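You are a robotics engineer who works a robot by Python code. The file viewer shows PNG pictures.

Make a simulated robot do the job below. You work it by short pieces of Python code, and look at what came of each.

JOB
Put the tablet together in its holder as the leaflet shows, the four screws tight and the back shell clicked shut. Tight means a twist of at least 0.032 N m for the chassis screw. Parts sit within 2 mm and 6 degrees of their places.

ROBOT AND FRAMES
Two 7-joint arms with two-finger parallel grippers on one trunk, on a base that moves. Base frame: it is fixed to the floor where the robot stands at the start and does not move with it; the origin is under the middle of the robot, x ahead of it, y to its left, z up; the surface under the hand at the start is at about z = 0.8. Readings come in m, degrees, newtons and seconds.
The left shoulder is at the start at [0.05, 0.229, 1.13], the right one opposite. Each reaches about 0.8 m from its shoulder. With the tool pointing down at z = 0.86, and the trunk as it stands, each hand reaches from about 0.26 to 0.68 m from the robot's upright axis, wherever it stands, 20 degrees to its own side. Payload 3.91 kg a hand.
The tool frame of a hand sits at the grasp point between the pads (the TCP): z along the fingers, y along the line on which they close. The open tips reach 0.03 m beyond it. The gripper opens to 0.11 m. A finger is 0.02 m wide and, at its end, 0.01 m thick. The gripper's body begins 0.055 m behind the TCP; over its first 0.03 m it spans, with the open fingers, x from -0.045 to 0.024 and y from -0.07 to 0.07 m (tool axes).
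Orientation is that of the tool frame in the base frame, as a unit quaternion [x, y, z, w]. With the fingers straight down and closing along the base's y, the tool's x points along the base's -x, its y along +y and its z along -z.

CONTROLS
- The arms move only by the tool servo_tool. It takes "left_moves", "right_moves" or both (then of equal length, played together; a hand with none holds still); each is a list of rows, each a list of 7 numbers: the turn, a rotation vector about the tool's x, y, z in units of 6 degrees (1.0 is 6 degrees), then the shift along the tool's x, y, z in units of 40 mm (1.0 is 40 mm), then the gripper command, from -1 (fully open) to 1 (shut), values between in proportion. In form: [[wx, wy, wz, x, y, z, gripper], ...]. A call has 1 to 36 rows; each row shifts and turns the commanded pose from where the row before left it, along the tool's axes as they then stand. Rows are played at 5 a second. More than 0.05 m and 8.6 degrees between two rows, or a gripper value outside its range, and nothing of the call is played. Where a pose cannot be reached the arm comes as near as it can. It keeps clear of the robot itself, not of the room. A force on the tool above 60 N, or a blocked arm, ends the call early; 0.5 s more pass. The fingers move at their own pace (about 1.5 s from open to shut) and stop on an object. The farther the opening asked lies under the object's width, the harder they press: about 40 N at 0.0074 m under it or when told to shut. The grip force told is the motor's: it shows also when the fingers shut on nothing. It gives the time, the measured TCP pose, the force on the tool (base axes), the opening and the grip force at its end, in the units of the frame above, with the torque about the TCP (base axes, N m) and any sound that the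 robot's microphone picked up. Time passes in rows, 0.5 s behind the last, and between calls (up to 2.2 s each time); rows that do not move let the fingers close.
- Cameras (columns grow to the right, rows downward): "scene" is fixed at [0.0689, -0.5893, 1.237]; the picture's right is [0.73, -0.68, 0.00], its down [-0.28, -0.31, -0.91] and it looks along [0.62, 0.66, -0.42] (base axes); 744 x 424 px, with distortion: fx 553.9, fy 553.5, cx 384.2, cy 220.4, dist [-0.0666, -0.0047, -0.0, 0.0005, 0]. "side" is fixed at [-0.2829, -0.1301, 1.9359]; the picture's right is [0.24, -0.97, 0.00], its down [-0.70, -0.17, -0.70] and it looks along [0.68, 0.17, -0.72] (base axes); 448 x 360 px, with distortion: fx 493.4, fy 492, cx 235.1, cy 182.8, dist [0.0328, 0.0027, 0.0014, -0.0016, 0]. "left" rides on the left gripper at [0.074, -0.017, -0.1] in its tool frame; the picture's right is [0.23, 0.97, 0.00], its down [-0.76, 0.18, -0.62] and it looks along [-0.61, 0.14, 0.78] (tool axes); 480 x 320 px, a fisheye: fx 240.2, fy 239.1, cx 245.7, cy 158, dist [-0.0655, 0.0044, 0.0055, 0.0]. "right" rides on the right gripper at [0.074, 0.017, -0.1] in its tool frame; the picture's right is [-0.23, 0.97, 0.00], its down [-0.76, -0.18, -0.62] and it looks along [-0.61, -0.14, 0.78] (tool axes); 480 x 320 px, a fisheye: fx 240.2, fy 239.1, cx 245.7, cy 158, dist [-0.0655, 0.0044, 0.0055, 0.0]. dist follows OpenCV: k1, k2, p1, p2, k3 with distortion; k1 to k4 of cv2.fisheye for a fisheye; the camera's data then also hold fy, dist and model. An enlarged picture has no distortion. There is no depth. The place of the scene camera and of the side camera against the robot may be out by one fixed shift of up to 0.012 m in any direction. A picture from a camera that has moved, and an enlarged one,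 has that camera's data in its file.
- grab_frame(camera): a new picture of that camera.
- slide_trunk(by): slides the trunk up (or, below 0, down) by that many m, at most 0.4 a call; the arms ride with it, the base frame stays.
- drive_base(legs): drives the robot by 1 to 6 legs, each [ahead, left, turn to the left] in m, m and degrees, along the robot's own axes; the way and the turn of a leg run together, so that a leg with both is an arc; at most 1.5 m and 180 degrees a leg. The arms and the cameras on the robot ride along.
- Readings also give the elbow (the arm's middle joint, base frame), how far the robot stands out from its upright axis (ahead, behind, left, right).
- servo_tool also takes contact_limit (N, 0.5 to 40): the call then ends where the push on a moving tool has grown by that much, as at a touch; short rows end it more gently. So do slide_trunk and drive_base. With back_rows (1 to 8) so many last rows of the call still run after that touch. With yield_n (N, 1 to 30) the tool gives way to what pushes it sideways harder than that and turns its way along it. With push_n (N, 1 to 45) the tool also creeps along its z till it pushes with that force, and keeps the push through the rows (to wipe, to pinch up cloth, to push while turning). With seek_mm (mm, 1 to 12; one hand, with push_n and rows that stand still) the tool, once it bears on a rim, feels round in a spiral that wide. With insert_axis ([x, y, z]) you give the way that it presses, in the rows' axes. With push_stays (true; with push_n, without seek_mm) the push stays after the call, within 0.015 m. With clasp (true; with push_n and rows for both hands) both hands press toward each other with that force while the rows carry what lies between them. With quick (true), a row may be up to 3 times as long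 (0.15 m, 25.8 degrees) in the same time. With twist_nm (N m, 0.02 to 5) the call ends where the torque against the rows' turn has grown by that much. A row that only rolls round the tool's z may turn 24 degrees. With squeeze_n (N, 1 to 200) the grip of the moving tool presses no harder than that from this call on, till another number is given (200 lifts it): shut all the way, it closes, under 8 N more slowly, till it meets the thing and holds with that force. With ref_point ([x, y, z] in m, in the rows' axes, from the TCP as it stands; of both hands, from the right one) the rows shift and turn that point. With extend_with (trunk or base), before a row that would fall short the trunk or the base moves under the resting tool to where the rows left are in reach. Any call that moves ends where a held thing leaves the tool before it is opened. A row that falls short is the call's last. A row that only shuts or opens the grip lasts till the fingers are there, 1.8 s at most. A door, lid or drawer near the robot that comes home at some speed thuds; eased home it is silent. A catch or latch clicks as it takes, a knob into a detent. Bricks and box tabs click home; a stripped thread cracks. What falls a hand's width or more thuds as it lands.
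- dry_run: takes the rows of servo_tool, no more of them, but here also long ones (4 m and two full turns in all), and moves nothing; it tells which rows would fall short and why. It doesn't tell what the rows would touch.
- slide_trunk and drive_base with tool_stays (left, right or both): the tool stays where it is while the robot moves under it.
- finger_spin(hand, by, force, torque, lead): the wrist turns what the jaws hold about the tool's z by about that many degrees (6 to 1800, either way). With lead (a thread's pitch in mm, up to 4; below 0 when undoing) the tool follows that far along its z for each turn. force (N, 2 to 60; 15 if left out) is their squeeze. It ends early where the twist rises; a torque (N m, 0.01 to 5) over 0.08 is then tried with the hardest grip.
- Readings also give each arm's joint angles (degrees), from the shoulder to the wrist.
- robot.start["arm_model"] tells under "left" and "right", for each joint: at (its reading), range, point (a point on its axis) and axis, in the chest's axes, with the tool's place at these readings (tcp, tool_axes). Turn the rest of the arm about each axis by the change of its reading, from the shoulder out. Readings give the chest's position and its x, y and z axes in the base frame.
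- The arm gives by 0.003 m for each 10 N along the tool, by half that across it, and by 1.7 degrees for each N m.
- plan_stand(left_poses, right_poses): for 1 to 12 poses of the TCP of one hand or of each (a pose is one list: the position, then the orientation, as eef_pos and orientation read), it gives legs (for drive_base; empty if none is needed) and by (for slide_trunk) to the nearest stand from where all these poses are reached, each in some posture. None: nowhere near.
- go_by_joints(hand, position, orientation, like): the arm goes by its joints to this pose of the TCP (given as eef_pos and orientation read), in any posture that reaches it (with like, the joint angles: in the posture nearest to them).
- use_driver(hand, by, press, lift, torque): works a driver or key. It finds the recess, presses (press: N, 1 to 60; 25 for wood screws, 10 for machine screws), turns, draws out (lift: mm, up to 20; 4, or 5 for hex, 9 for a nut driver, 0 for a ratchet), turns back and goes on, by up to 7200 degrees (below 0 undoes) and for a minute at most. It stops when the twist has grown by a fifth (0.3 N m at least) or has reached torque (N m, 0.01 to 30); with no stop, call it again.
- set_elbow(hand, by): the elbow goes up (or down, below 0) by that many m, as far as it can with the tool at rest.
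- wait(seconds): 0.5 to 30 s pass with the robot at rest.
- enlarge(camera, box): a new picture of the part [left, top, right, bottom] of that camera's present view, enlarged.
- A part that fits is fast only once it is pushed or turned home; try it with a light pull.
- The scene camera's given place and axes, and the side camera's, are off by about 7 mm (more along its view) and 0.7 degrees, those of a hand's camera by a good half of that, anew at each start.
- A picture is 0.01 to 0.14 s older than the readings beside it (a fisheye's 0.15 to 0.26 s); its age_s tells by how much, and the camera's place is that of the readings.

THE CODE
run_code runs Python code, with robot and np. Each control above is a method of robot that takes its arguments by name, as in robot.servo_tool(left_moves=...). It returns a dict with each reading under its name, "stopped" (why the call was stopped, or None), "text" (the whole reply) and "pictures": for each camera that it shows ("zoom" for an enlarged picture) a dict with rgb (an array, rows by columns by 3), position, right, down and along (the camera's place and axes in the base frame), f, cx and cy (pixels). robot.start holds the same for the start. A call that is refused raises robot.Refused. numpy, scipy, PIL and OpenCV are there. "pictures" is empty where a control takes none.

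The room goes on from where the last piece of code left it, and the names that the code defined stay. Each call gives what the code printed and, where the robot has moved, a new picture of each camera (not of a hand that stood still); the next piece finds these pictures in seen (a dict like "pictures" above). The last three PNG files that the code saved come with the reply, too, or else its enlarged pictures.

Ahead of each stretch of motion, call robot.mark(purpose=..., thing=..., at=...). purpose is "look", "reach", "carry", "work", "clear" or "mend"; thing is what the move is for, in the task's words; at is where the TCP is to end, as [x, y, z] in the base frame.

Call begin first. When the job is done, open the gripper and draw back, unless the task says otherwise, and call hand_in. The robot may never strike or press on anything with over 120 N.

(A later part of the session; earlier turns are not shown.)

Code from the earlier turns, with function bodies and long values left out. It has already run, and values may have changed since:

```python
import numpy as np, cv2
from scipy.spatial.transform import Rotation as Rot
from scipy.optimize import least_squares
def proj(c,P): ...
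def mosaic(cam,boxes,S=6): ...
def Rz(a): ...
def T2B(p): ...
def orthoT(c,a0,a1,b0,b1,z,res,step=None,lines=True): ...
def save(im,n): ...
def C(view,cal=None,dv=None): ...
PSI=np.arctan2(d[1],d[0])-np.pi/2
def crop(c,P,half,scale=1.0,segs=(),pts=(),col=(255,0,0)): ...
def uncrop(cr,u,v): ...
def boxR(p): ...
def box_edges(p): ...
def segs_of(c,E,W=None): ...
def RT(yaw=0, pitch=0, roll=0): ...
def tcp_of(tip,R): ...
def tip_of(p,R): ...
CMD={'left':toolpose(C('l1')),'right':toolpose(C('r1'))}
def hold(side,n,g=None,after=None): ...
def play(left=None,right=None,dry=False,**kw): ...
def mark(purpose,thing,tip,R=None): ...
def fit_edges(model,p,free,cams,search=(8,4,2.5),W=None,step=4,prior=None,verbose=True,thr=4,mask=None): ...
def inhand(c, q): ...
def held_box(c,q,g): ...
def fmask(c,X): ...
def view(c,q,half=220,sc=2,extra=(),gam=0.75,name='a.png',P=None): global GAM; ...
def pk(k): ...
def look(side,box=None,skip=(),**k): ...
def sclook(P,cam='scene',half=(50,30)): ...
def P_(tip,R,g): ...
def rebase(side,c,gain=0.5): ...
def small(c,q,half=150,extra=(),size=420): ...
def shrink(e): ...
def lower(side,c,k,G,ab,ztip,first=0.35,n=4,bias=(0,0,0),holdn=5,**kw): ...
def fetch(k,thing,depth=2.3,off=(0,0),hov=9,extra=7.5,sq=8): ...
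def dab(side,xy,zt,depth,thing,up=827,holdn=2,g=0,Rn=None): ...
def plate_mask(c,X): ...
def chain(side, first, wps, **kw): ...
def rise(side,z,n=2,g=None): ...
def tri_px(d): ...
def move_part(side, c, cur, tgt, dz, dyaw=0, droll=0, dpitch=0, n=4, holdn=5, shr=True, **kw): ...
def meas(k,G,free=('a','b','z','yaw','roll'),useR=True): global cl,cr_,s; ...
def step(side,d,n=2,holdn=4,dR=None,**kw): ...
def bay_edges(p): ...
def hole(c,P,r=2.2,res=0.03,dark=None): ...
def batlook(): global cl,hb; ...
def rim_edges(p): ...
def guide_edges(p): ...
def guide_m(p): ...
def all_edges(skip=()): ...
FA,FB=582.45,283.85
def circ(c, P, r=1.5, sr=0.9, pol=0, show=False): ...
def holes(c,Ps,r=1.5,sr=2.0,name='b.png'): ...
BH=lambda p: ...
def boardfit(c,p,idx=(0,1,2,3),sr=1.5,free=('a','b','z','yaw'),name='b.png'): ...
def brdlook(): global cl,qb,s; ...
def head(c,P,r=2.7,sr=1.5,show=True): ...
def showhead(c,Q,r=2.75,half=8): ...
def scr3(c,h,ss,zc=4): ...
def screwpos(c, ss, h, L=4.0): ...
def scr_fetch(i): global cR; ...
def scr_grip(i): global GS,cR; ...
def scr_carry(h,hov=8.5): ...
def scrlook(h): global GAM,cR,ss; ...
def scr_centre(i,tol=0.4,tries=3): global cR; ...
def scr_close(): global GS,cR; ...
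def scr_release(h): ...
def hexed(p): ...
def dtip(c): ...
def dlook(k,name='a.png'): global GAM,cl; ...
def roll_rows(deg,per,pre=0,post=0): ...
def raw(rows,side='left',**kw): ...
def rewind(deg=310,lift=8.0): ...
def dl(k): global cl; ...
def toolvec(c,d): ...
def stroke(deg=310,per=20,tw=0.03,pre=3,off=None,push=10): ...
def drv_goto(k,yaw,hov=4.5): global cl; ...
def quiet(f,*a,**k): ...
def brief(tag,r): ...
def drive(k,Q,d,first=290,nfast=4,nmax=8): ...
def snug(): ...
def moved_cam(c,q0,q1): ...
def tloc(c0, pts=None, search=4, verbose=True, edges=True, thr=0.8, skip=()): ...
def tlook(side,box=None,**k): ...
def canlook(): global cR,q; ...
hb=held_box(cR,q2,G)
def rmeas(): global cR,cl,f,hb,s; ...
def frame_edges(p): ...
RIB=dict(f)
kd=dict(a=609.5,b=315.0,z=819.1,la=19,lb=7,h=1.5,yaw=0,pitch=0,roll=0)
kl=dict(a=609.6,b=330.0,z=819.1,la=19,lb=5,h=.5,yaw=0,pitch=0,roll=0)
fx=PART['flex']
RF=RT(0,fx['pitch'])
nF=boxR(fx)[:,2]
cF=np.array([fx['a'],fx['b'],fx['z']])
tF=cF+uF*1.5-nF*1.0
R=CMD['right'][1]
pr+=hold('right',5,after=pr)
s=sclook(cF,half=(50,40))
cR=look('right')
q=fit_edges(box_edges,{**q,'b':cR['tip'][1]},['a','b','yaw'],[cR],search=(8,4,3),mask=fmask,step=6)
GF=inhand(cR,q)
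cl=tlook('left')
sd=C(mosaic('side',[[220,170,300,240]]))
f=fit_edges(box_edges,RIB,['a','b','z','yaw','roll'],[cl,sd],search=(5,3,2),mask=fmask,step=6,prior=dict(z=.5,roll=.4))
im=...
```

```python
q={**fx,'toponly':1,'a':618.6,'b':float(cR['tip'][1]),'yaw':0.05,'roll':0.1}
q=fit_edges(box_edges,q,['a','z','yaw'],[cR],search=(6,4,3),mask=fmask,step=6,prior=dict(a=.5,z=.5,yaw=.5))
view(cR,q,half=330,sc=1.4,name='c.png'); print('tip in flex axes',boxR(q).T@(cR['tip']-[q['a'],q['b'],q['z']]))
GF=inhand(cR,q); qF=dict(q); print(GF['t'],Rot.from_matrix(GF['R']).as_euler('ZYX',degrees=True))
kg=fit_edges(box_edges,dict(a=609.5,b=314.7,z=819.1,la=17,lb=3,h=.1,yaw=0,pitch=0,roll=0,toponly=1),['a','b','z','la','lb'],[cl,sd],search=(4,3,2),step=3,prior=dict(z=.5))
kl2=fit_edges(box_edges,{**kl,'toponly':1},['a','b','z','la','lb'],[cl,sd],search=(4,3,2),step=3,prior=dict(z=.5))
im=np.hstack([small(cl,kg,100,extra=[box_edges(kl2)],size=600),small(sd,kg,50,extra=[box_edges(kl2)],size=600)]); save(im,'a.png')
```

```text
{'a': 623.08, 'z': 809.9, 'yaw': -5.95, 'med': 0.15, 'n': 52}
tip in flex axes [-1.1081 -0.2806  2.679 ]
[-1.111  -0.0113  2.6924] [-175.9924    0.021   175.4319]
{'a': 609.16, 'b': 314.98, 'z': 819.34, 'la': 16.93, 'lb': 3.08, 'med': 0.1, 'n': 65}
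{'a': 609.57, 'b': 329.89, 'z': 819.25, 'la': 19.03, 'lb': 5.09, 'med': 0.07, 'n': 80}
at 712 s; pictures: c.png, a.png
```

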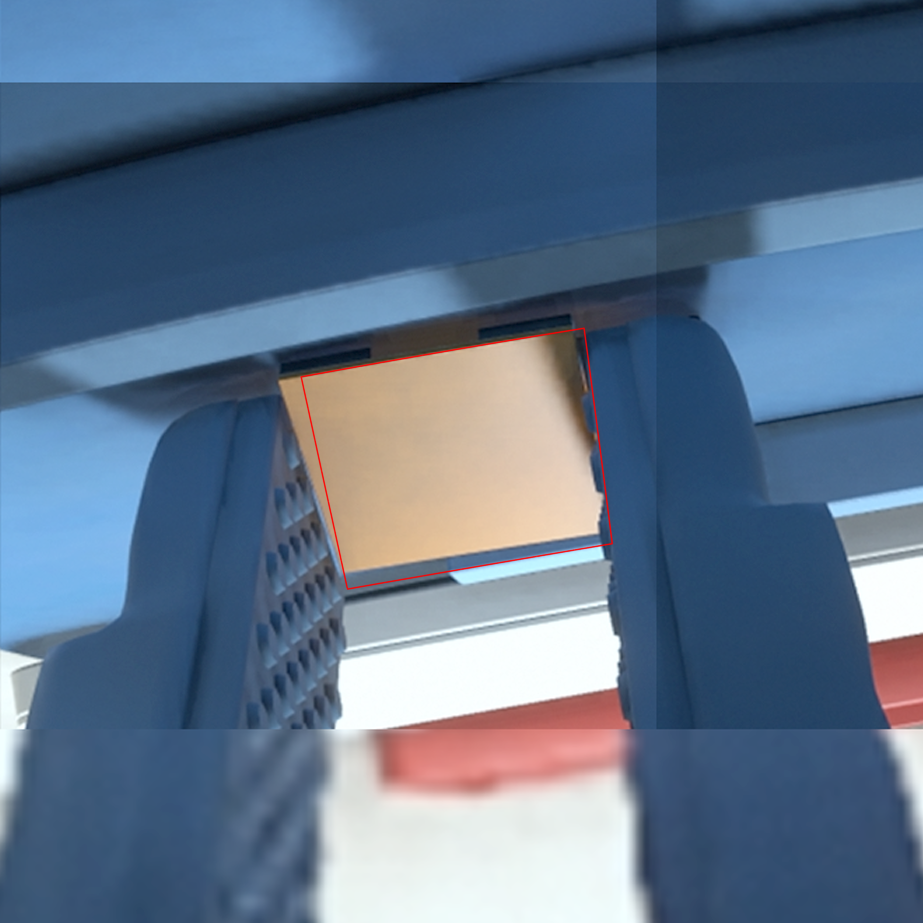

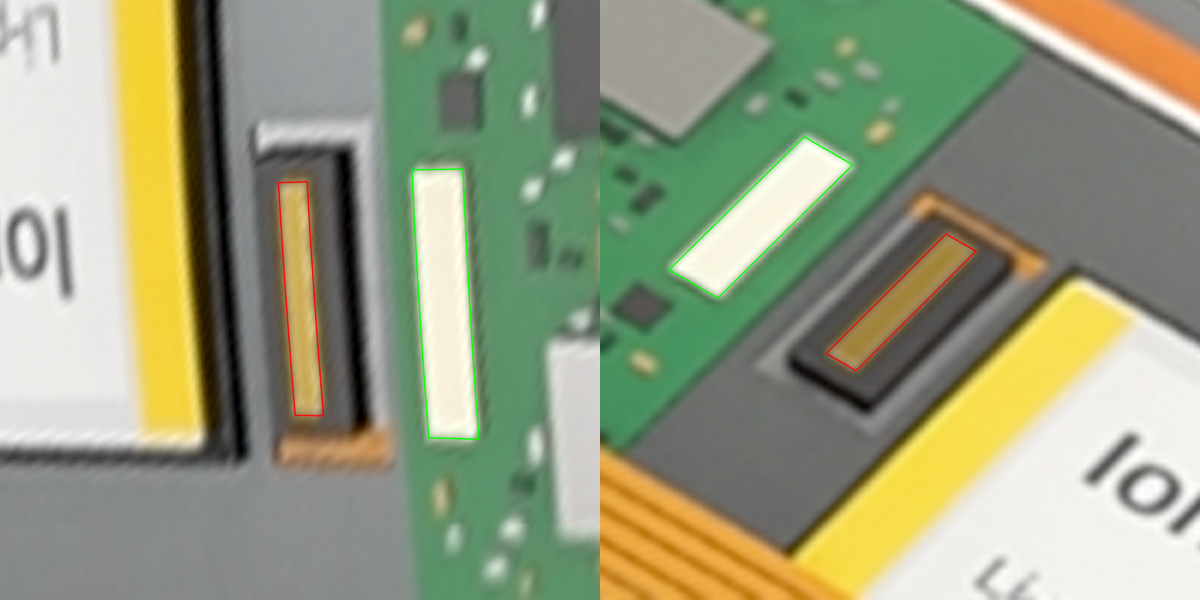

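```python
q0={**fx,'toponly':1,'a':618.6,'b':float(cR['tip'][1]),'yaw':0.05,'roll':0.1}
GAM=.7; im,crF=crop(cR,T2B(cF),170,3.0,segs_of(cR,box_edges(q0))); save(im,'a.png'); print(crF)
s=sclook(cF,half=(40,30)); view(s,q0,half=130,sc=3.5,name='b.png',gam=.6);
```

```text
(1328, 579, 3.0)
at 712 s; pictures: a.png, b.png
```

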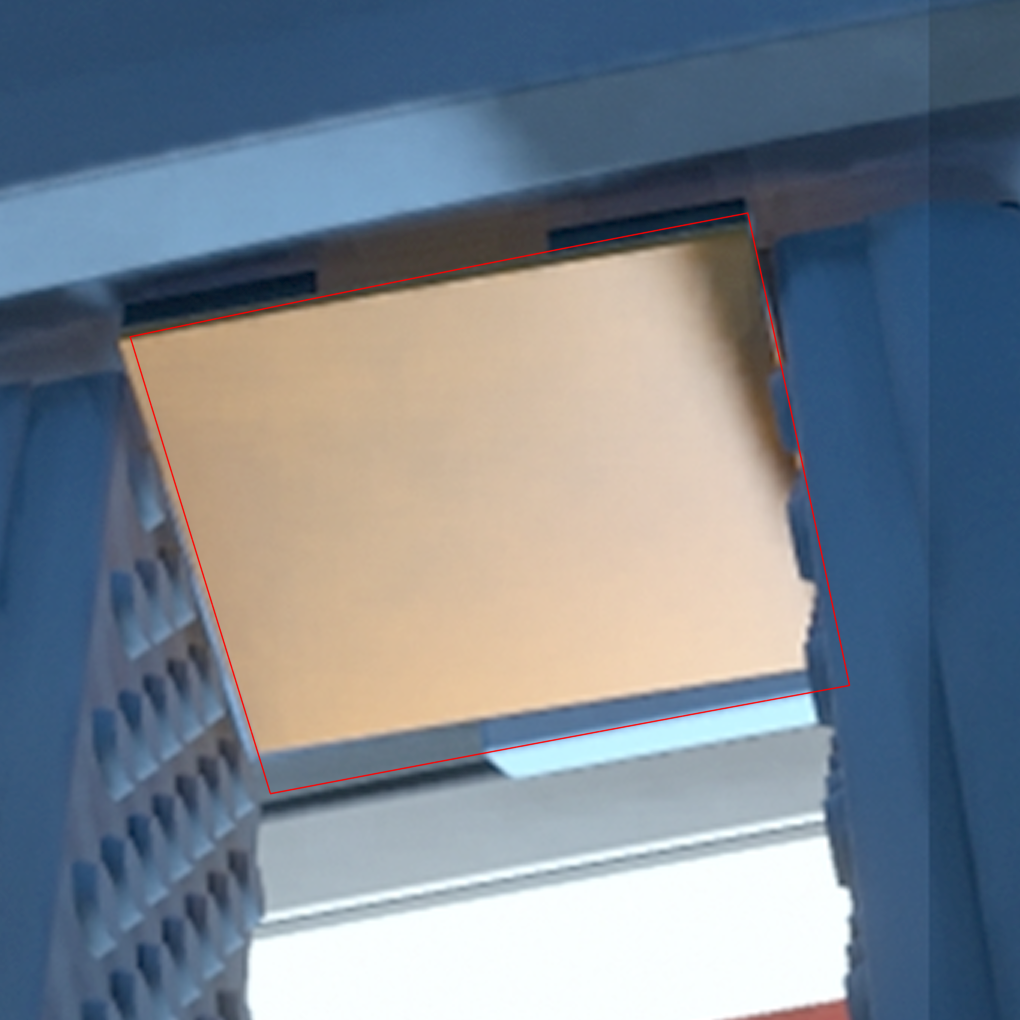

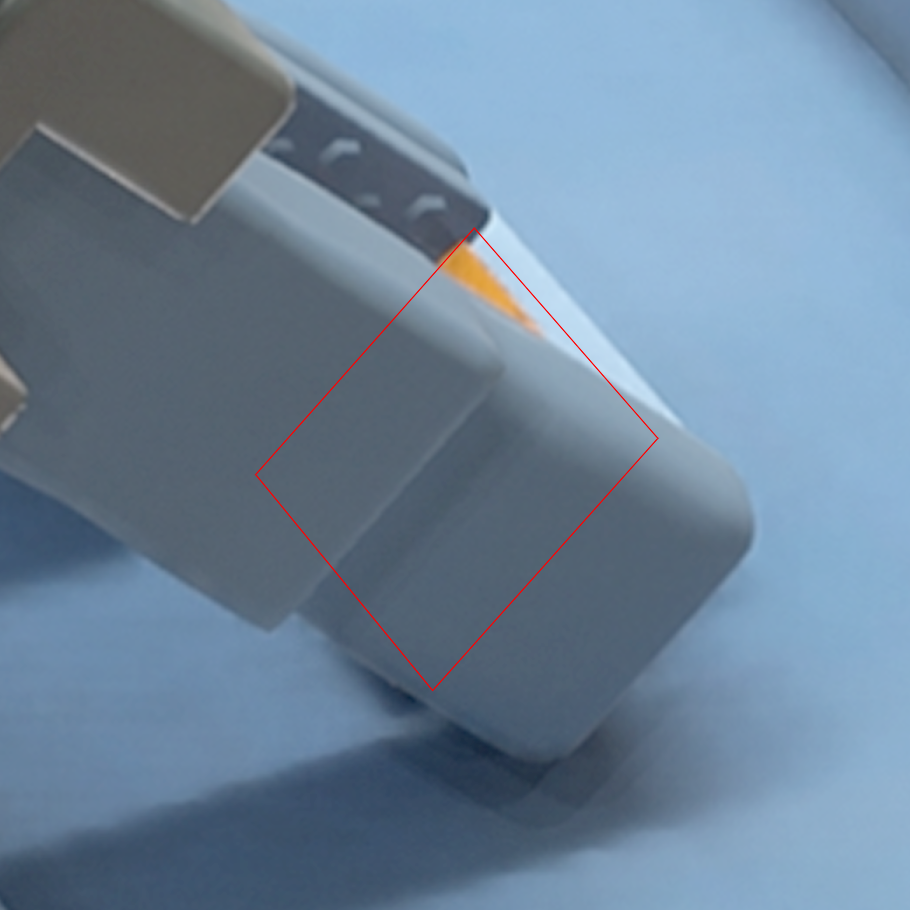

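```python
GAM=.6; _,crS=crop(s,T2B([q0['a'],q0['b'],q0['z']]),130,3.5)
def corn(p,i,j): return np.array([p['a'],p['b'],p['z']])+boxR(p)@[i*p['la']/2,j*p['lb']/2,0]
def linres(c,A,B,uv):
    a,b=proj(c,T2B(A)),proj(c,T2B(B)); d=(b-a)/np.linalg.norm(b-a); return d[0]*(uv-a)[1]-d[1]*(uv-a)[0]
keys=['a','b','z','yaw','pitch','roll']
def res(x):
    p={**q0,**dict(zip(keys,x))}
    return np.r_[proj(cR,T2B(corn(p,-1,-1)))-uncrop(crF,119,342),proj(cR,T2B(corn(p,-1,1)))-uncrop(crF,749,230),proj(cR,T2B(corn(p,1,-1)))-uncrop(crF,259,755),
      linres(cR,corn(p,1,-1),corn(p,1,1),uncrop(crF,804,668)),linres(s,corn(p,1,-1),corn(p,1,1),uncrop(crS,540,333)),linres(s,corn(p,1,-1),corn(p,1,1),uncrop(crS,468,247)),(x[1]-cR['tip'][1])/.2]
sol=least_squares(res,[q0[k] for k in keys]); q={**q0,**dict(zip(keys,map(float,sol.x)))}; print(sol.x.round(2),sol.fun.round(1))
GF=inhand(cR,q); qF=dict(q); print(GF['t'],Rot.from_matrix(GF['R']).as_euler('ZYX',degrees=True))
Rt_=Rz(PSI).T@cR['R']
for i,j in((-1,-1),(-1,1),(1,-1),(1,1)): print(i,j,(Rt_.T@(corn(q,i,j)-cR['tip'])).round(2))
GAM=.7; im,_=crop(cR,T2B(cF),170,2.0,segs_of(cR,box_edges(q))); save(im,'a.png')
```

```text
[616.97 -13.03 810.62  -0.49 -39.56   2.16] [-0.1 -0.2  0.1  0.1  0.1  0.2  0.2 -0.2  0.2 -0.1]
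[ 2.4033 -0.0145 -2.3513] [-179.5321   -8.8334 -178.4392]
-1 -1 [ 12.46 -10.91  -3.6 ]
-1 1 [12.18 11.04 -4.19]
1 -1 [ -7.38 -11.07  -0.51]
1 1 [-7.65 10.88 -1.11]
at 712 s; pictures: a.png
```

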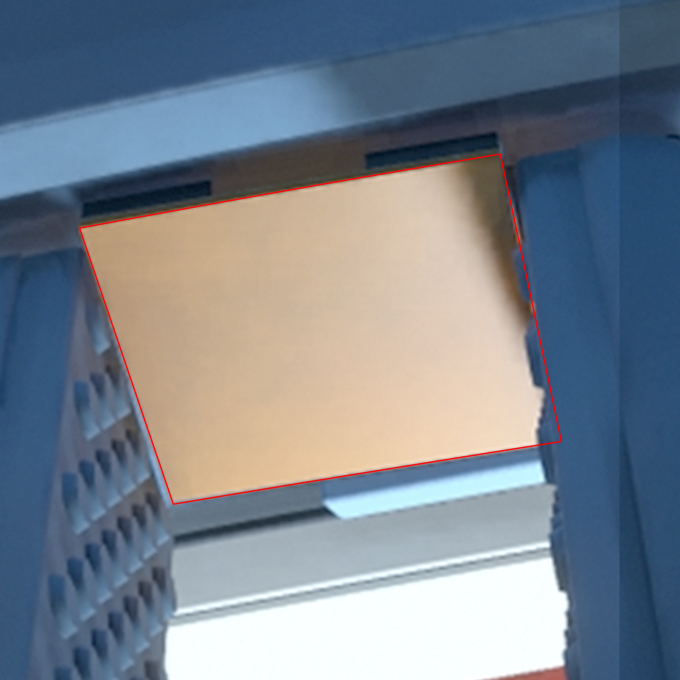

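```python
TFX=np.array([609.45,322.45])
def fpose(R,tip=np.zeros(3)): return held_box(dict(R=R,tip=np.array(tip,float)),qF,GF)
for y,ro in((0,0),(.4,0),(.4,-1),(.4,1)): print(y,ro,{k:round(float(v),2) for k,v in fpose(RT(y,0,ro)).items() if k in keys})
sol=least_squares(lambda x:[fpose(RT(x[0],0,x[1]))['yaw']+.1,fpose(RT(x[0],0,x[1]))['roll']],[0,0]); RP=RT(sol.x[0],0,sol.x[1]*.6); o=fpose(RP); print(sol.x,o)
tP=np.array([TFX[0]-o['a'],TFX[1]-o['b'],821.6]); print(tP)
mark('carry','short flex cable',tP,RP)
t0=tip_of(*CMD['right']); R=CMD['right'][1]
pr=[P_(t0+nF*d+[0,0,e],R,0) for d,e in((1.5,.6),(5,2.5),(11,7))]
pr=chain('right',pr,[(t0+nF*22+[0,10,22],RT(0,-44),None),([608,270,852],RT(0,-4),None),(tP+[0,0,20],RP,None),(tP+[0,0,9],RP,None)],v=32,wv=6,rad=20); pr+=hold('right',5,after=pr)
play(right=pr,dry=True);
```

```text
0 0 {'a': -2.4, 'b': -0.01, 'z': 2.35, 'yaw': -0.47, 'pitch': 8.83, 'roll': 1.56}
0.4 0 {'a': -2.4, 'b': -0.03, 'z': 2.35, 'yaw': -0.07, 'pitch': 8.83, 'roll': 1.56}
0.4 -1 {'a': -2.4, 'b': 0.01, 'z': 2.35, 'yaw': -0.22, 'pitch': 8.82, 'roll': 0.55}
0.4 1 {'a': -2.4, 'b': -0.07, 'z': 2.35, 'yaw': 0.09, 'pitch': 8.84, 'roll': 2.57}
[ 0.6073 -1.5424] {'a': np.float64(-2.403381033255974), 'b': np.float64(-0.0020448325912264774), 'z': np.float64(2.3512573857371497), 'la': 20.071177433379415, 'lb': 21.958365916481785, 'h': 0.21247332066944918, 'yaw': np.float64(-0.004262198235715623), 'pitch': np.float64(8.824699877714664), 'roll': np.float64(0.6243006087174899), 'med': 0.24691812807341934, 'n': 497, 'name': 'flex', 'toponly': 1}
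[611.8534 322.452  821.6   ]
23 rows: every row is in reach
at 712 s; pictures: scene, side
```

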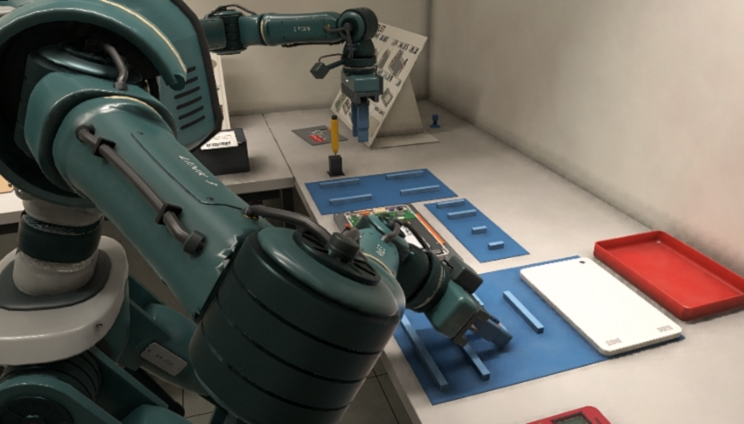

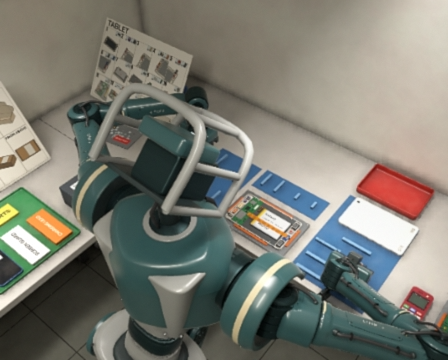

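```python
r=play(right=pr)
def fmeas():
    global cR,s,cl,hb,f
    cR=tlook('right',edges=False); hb=held_box(cR,qF,GF); print('  model',{k:round(float(hb[k]),2) for k in keys})
    s=sclook([609,322,822],half=(40,30)); cl=tlook('left')
    ex=[box_edges(kg),box_edges(kl2)]
    im=np.vstack([np.hstack([small(cR,hb,220,extra=ex,size=560),small(s,hb,80,extra=ex,size=560)])]); save(im,'a.png')
fmeas()
```

```text
t 716.9 rows 23 stopped: None ["right joints allow a turn about the tool's z of: [100.0, -240.0]"]
  right tip [613.9 321.4 830.3] cmd [611.9 322.5 830.6] ypr [ 0.3 -0.1 -0.7] F [-0.1  0.6 -0.4] M [ 0.03 -0.01  0.  ] w 21.9 grip 8.5 q [ 77  -3 -88  71  77 -90  73]
  tloc: pts 29 med 0.37 edges 0 med 0.00 tip [613.12 321.54 830.12] ypr [ 0.59 -0.14 -0.85] | read [613.8 321.4 830. ] | cmd [611.85 322.45 830.6 ]
  model {'a': 610.71, 'b': 321.53, 'z': 832.47, 'yaw': -0.01, 'pitch': 8.68, 'roll': 0.7}
  tloc: pts 24 med 0.48 edges 228 med 0.41 tip [600.79 540.19 904.64] ypr [-0.15  0.31 -0.27] | read [602.  540.2 903.6] | cmd [600. 540. 905.]
at 717 s; pictures: scene, right, side, a.png
```

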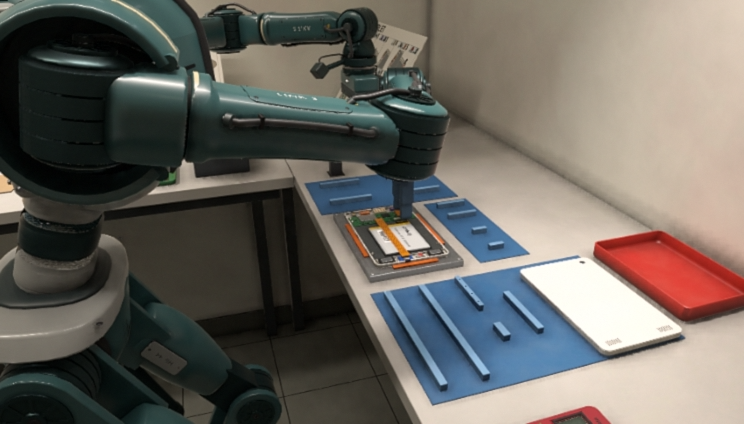

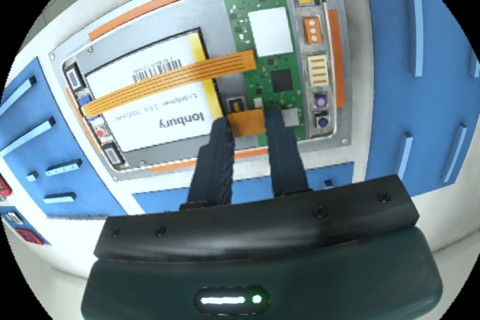

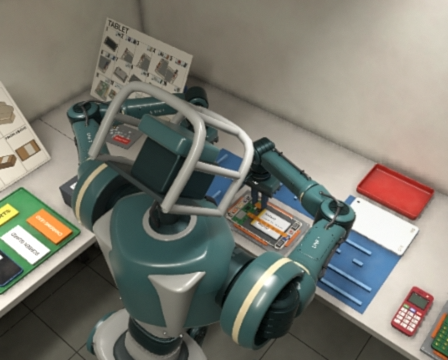

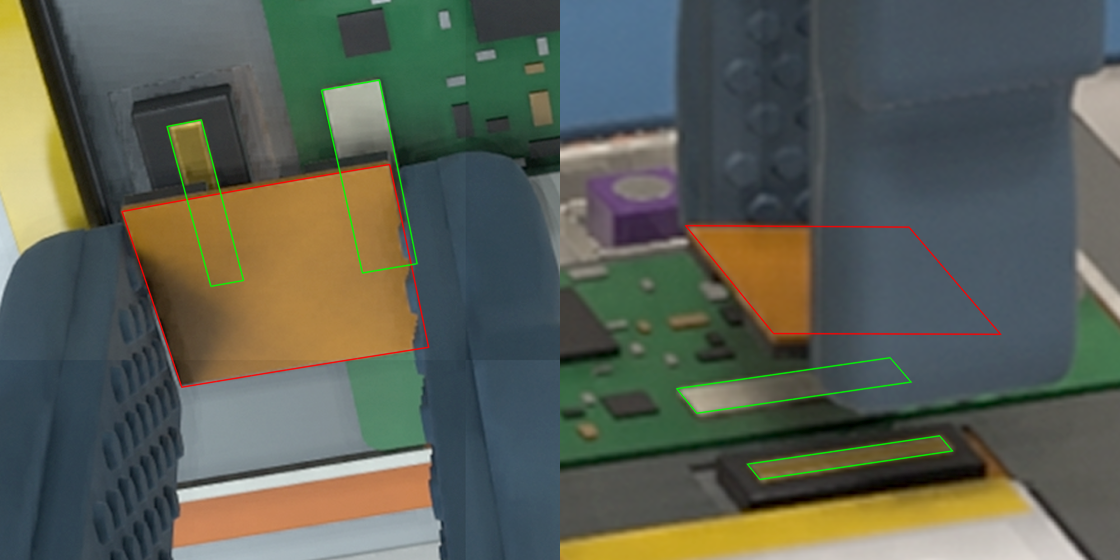

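```python
r=step('right',[-.3,.25,-7.3],n=4,holdn=5,contact_limit=4); fmeas()
```

```text
t 718.9 rows 9 stopped: None ["right joints allow a turn about the tool's z of: [100.0, -240.0]"]
  right tip [612.3 322.7 822.8] cmd [611.6 322.7 823.3] ypr [ 0.3 -0.1 -0.7] F [-0.5  1.   0.4] M [-0.   -0.01  0.01] w 21.9 grip 8.5 q [ 77  -4 -88  71  76 -89  74]
  tloc: pts 26 med 0.52 edges 0 med 0.00 tip [611.63 322.82 823.39] ypr [ 0.6  -0.17 -0.78] | read [612.3 322.4 822.7] | cmd [611.55 322.7  823.3 ]
  model {'a': 609.22, 'b': 322.81, 'z': 825.74, 'yaw': 0.01, 'pitch': 8.66, 'roll': 0.77}
  tloc: pts 21 med 0.45 edges 209 med 0.40 tip [600.72 540.25 904.87] ypr [-0.15  0.28 -0.26] | read [602.  540.1 903.7] | cmd [600. 540. 905.]
at 719 s; pictures: scene, right, side, a.png
```

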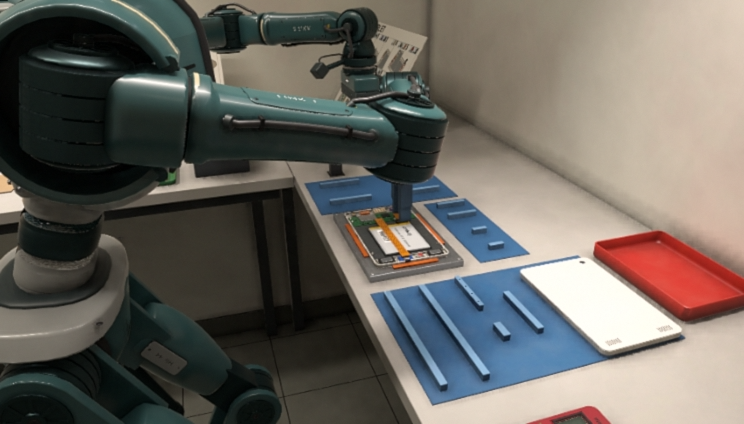

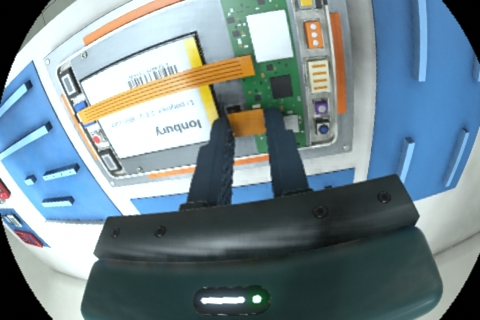

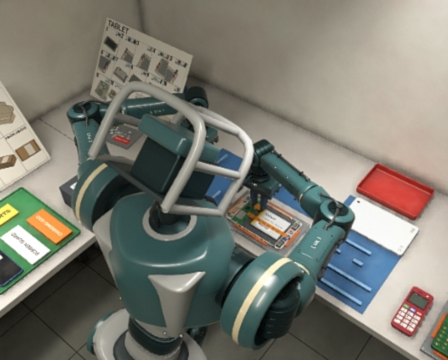

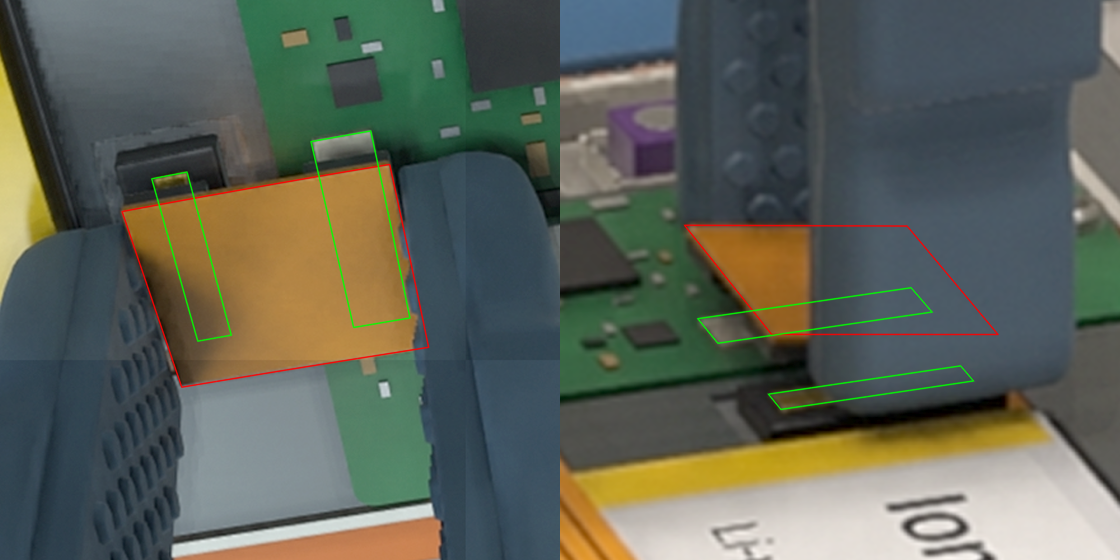

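```python
r=step('right',[.45,-.25,-2.8],n=4,holdn=4,contact_limit=2.5); fmeas()
```

```text
t 720.7 rows 8 stopped: None ["right joints allow a turn about the tool's z of: [100.0, -240.0]"]
  right tip [613.3 322.6 821. ] cmd [612.  322.5 820.5] ypr [ 0.3 -0.1 -0.7] F [-0.7  0.4  0.7] M [ 0.02 -0.01  0.01] w 21.9 grip 8.6 q [ 76  -4 -88  71  76 -89  73]
  tloc: pts 25 med 0.47 edges 0 med 0.00 tip [612.39 322.85 821.15] ypr [ 0.64 -0.18 -0.83] | read [613.2 321.9 820.6] | cmd [612.   322.45 820.5 ]
  model {'a': 609.98, 'b': 322.84, 'z': 823.49, 'yaw': 0.04, 'pitch': 8.65, 'roll': 0.72}
  tloc: pts 20 med 0.49 edges 209 med 0.38 tip [600.48 540.28 904.86] ypr [-0.14  0.32 -0.26] | read [602.  540.2 903.7] | cmd [600. 540. 905.]
at 721 s; pictures: scene, side, a.png
```

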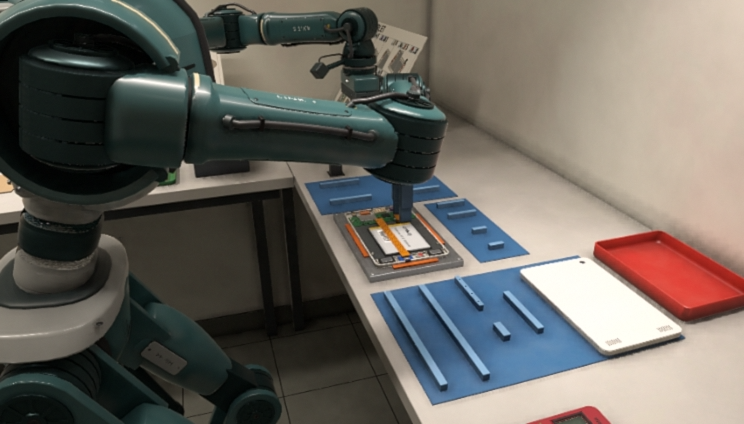

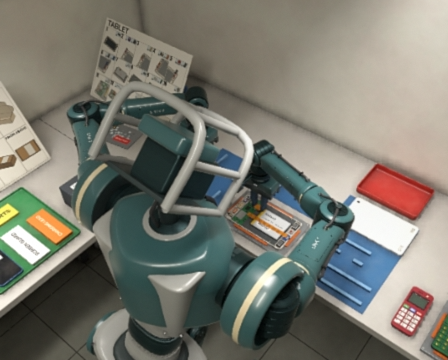

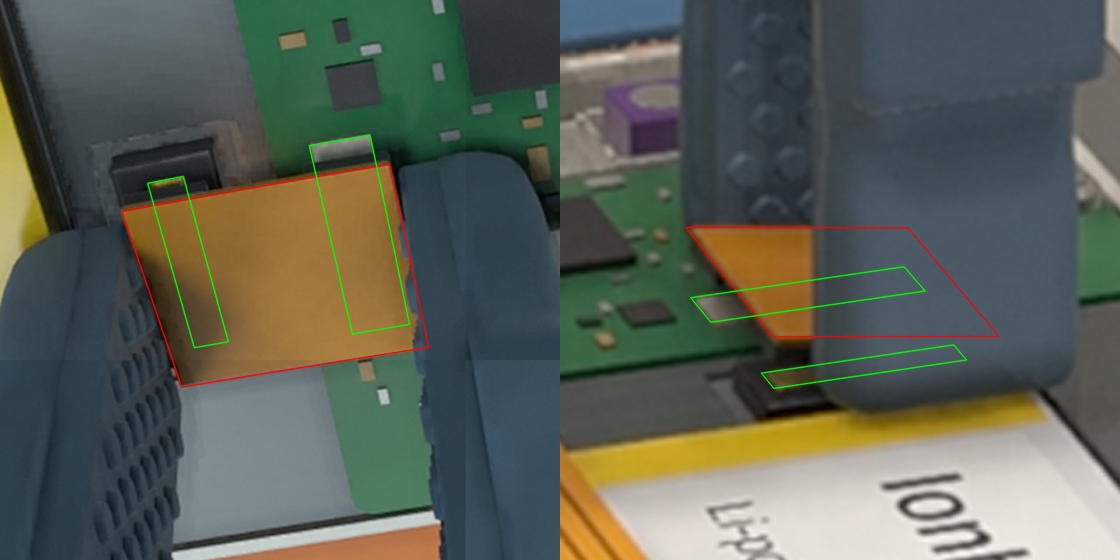

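```python
t0=tip_of(*CMD['right']); R=CMD['right'][1]; mark('work','short flex cable',[609.5,322.5,821.6],R)
pr=[P_(t0,R,26.5),P_(t0+[0,0,.3],R,26.5),P_(t0+[0,0,.8],R,26.5),P_(t0+[0,0,3.5],R,26.5),P_(t0+[-1,0,7],R,26.5),P_(t0+[-2.4,0,9.5],R,26.5)]
pr+=hold('right',4,after=pr)
r=play(right=pr)
cR=tlook('right',edges=False); s=sclook([609,322,822],half=(40,30)); cl=tlook('left')
f=fit_edges(box_edges,{**qF,'a':609.5,'b':322.7,'z':822.5,'yaw':0,'pitch':0,'roll':0},keys,[cR,s,cl],search=(8,4,3),mask=fmask,step=5,prior=dict(z=1,pitch=2,roll=2))
ex=[box_edges(kg),box_edges(kl2)]; save(np.hstack([small(cR,f,220,extra=ex,size=560),small(s,f,80,extra=ex,size=560)]),'a.png')
```

```text
t 723.1 rows 10 stopped: None ["right joints allow a turn about the tool's z of: [100.0, -240.0]"]
  right tip [611.1 322.3 829.4] cmd [609.6 322.5 830. ] ypr [ 0.3 -0.1 -0.7] F [-0.3  0.3  0.1] M [0.   0.01 0.02] w 26.8 grip 0.0 q [ 77  -3 -88  72  76 -90  74]
  tloc: pts 32 med 0.43 edges 0 med 0.00 tip [609.96 322.59 830.3 ] ypr [ 0.63 -0.13 -0.8 ] | read [610.4 322.4 829.7] | cmd [609.6  322.45 830.  ]
  tloc: pts 24 med 0.54 edges 212 med 0.44 tip [600.49 540.19 904.54] ypr [-0.12  0.35 -0.29] | read [602.  540.2 903.7] | cmd [600. 540. 905.]
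{'a': 609.35, 'b': 322.61, 'z': 822.7, 'yaw': 2.15, 'pitch': 0.33, 'roll': 0.01, 'med': 0.11, 'n': 134}
at 723 s; pictures: scene, right, side, a.png
```

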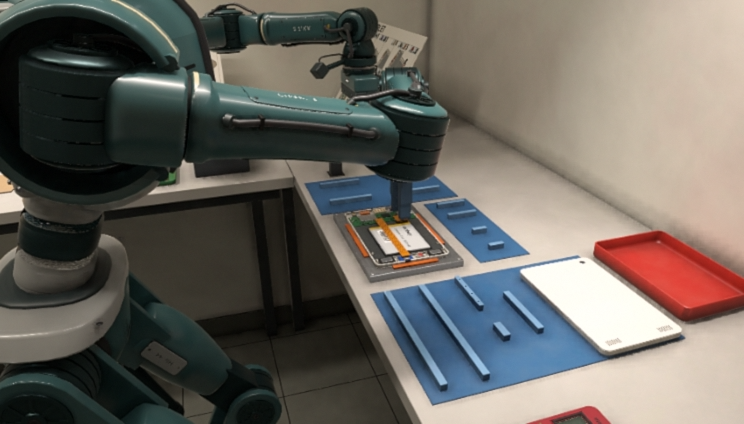

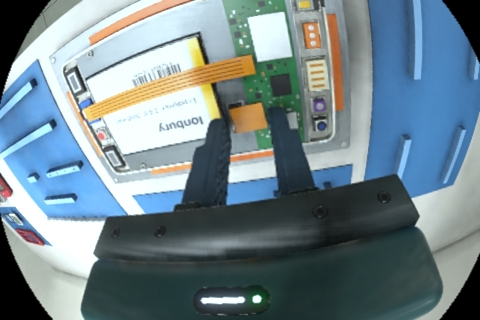

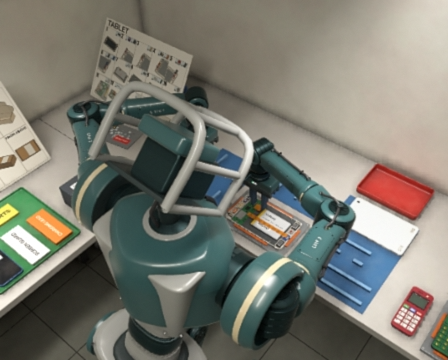

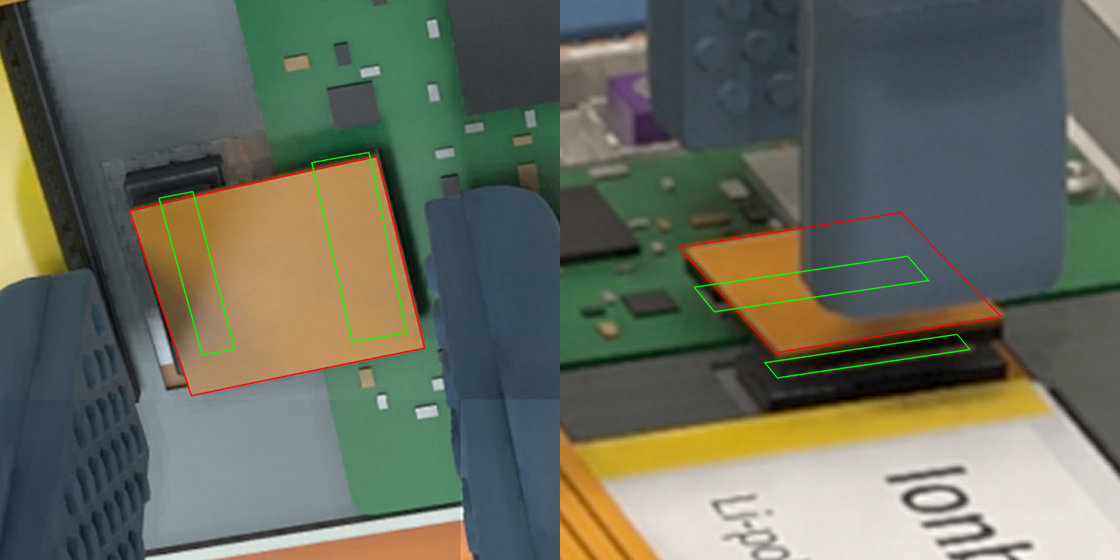

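```python
t0=tip_of(*CMD['right']); R=CMD['right'][1]
pr=[P_(t0+[-.2,0,-d],R,0) for d in(0,.5,1.5,3,5,7,8.8,10.4,11.6,12.2)]; pr+=hold('right',4,after=pr)
r=play(right=pr,contact_limit=16)
cR=tlook('right',edges=False); s=sclook([609,322,822],half=(40,30)); cl=tlook('left')
f2=fit_edges(box_edges,{**f,'z':821.6},keys,[cR,s,cl],search=(6,4,3),mask=fmask,step=5,prior=dict(z=1,pitch=1,roll=1,a=.5,b=.5))
save(np.hstack([small(cR,f2,220,extra=ex,size=560),small(s,f2,80,extra=ex,size=560)]),'a.png')
```

```text
t 727.5 rows 14 stopped: None ["right joints allow a turn about the tool's z of: [100.0, -240.0]", 'heard: snap']
  right tip [610.5 321.4 820.5] cmd [609.4 322.5 817.8] ypr [ 0.4 -0.1 -0.9] F [-2.7 -4.2 10.5] M [-0.1   0.03  0.02] w 0.0 grip 0.0 q [ 77  -3 -89  71  77 -88  74]
  tloc: pts 36 med 0.43 edges 0 med 0.00 tip [609.63 321.78 821.87] ypr [ 0.65 -0.14 -1.02] | read [609.8 321.4 820.3] | cmd [609.4  322.45 817.8 ]
  tloc: pts 30 med 0.44 edges 233 med 0.50 tip [599.6  539.87 905.15] ypr [-0.08  0.25 -0.23] | read [601.5 540.1 903.6] | cmd [600. 540. 905.]
{'a': 609.71, 'b': 322.48, 'z': 820.8, 'yaw': 2.98, 'pitch': 0.23, 'roll': 0.07, 'med': 0.29, 'n': 69}
at 728 s; pictures: scene, right, side, a.png
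```

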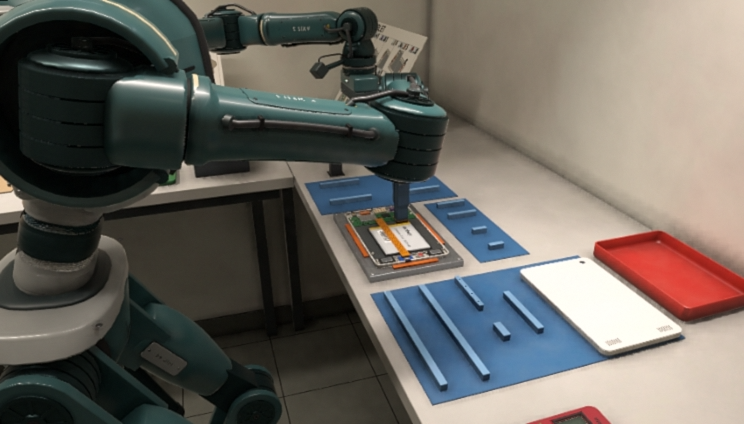

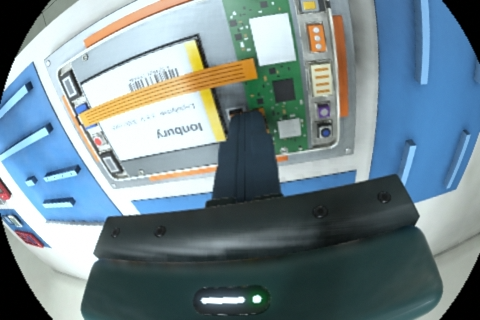

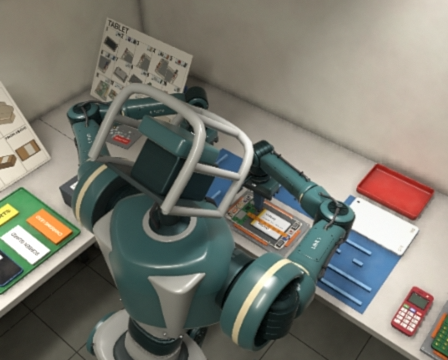

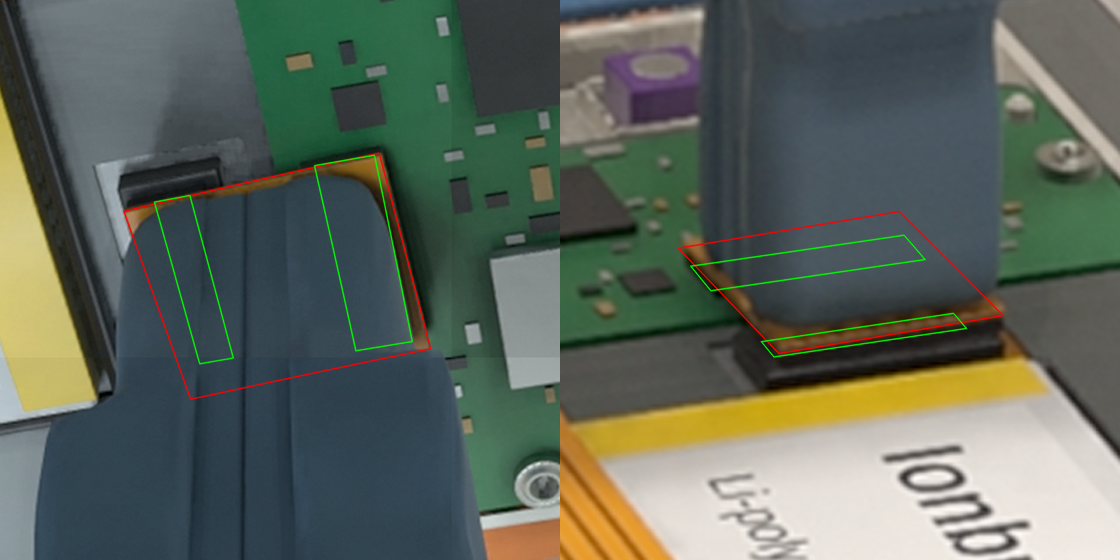

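```python
R=CMD['right'][1]; mark('clear','short flex cable',[640,300,862],R)
pr=rise('right',832,n=3,g=0); pr=chain('right',pr,[([640,300,862],RT(12),30)],v=20); pr+=hold('right',3,after=pr)
r=play(right=pr)
cR=tlook('right',box=[20,0,400,170],edges=False); s=sclook([FA,FB,818],half=(68,42)); cl=tlook('left')
f2=fit_edges(box_edges,{**f2,'z':821.3},keys,[cR,s,cl],search=(6,4,3),mask=fmask,step=5,prior=dict(z=1,pitch=1,roll=1))
f3=fit_edges(box_edges,RIB,['a','b','z','yaw','roll'],[cR,s,cl],search=(5,3,2),mask=fmask,step=6,prior=dict(z=.5,roll=.4))
o=orthoT(cR,510,655,172,396,819,0.16); save(o,'a.png')
u,v=proj(s,T2B([FA,FB,818])).astype(int); save(cv2.resize(s['rgb'][v-220:v+240,u-380:u+380],None,fx=1.7,fy=1.7,interpolation=cv2.INTER_CUBIC),'b.png')
```

```text
t 730.2 rows 11 stopped: None ["right joints allow a turn about the tool's z of: [130.0, -230.0]"]
  right tip [639.6 301.1 863. ] cmd [640. 300. 862.] ypr [12.1  0.1  0.1] F [0.5 0.2 0.4] M [0.02 0.01 0.  ] w 29.5 grip 0.0 q [ 81   0 -86  70  80 -91  57]
  tloc: pts 27 med 0.32 edges 0 med 0.00 tip [639.98 300.31 862.97] ypr [12.09  0.03 -0.04] | read [639.5 300.8 863.3] | cmd [640. 300. 862.]
  tloc: pts 29 med 0.48 edges 290 med 0.29 tip [600.11 540.12 904.44] ypr [-0.06  0.29 -0.31] | read [602.  540.9 904.1] | cmd [600. 540. 905.]
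{'a': 609.45, 'b': 322.48, 'z': 821.75, 'yaw': 2.02, 'pitch': 0.88, 'roll': -0.89, 'med': 0.24, 'n': 166}
{'a': 572.34, 'b': 263.6, 'z': 821.93, 'yaw': 0.32, 'roll': 0.16, 'med': 0.22, 'n': 224}
at 730 s; pictures: scene, right, side, a.png, b.png
```

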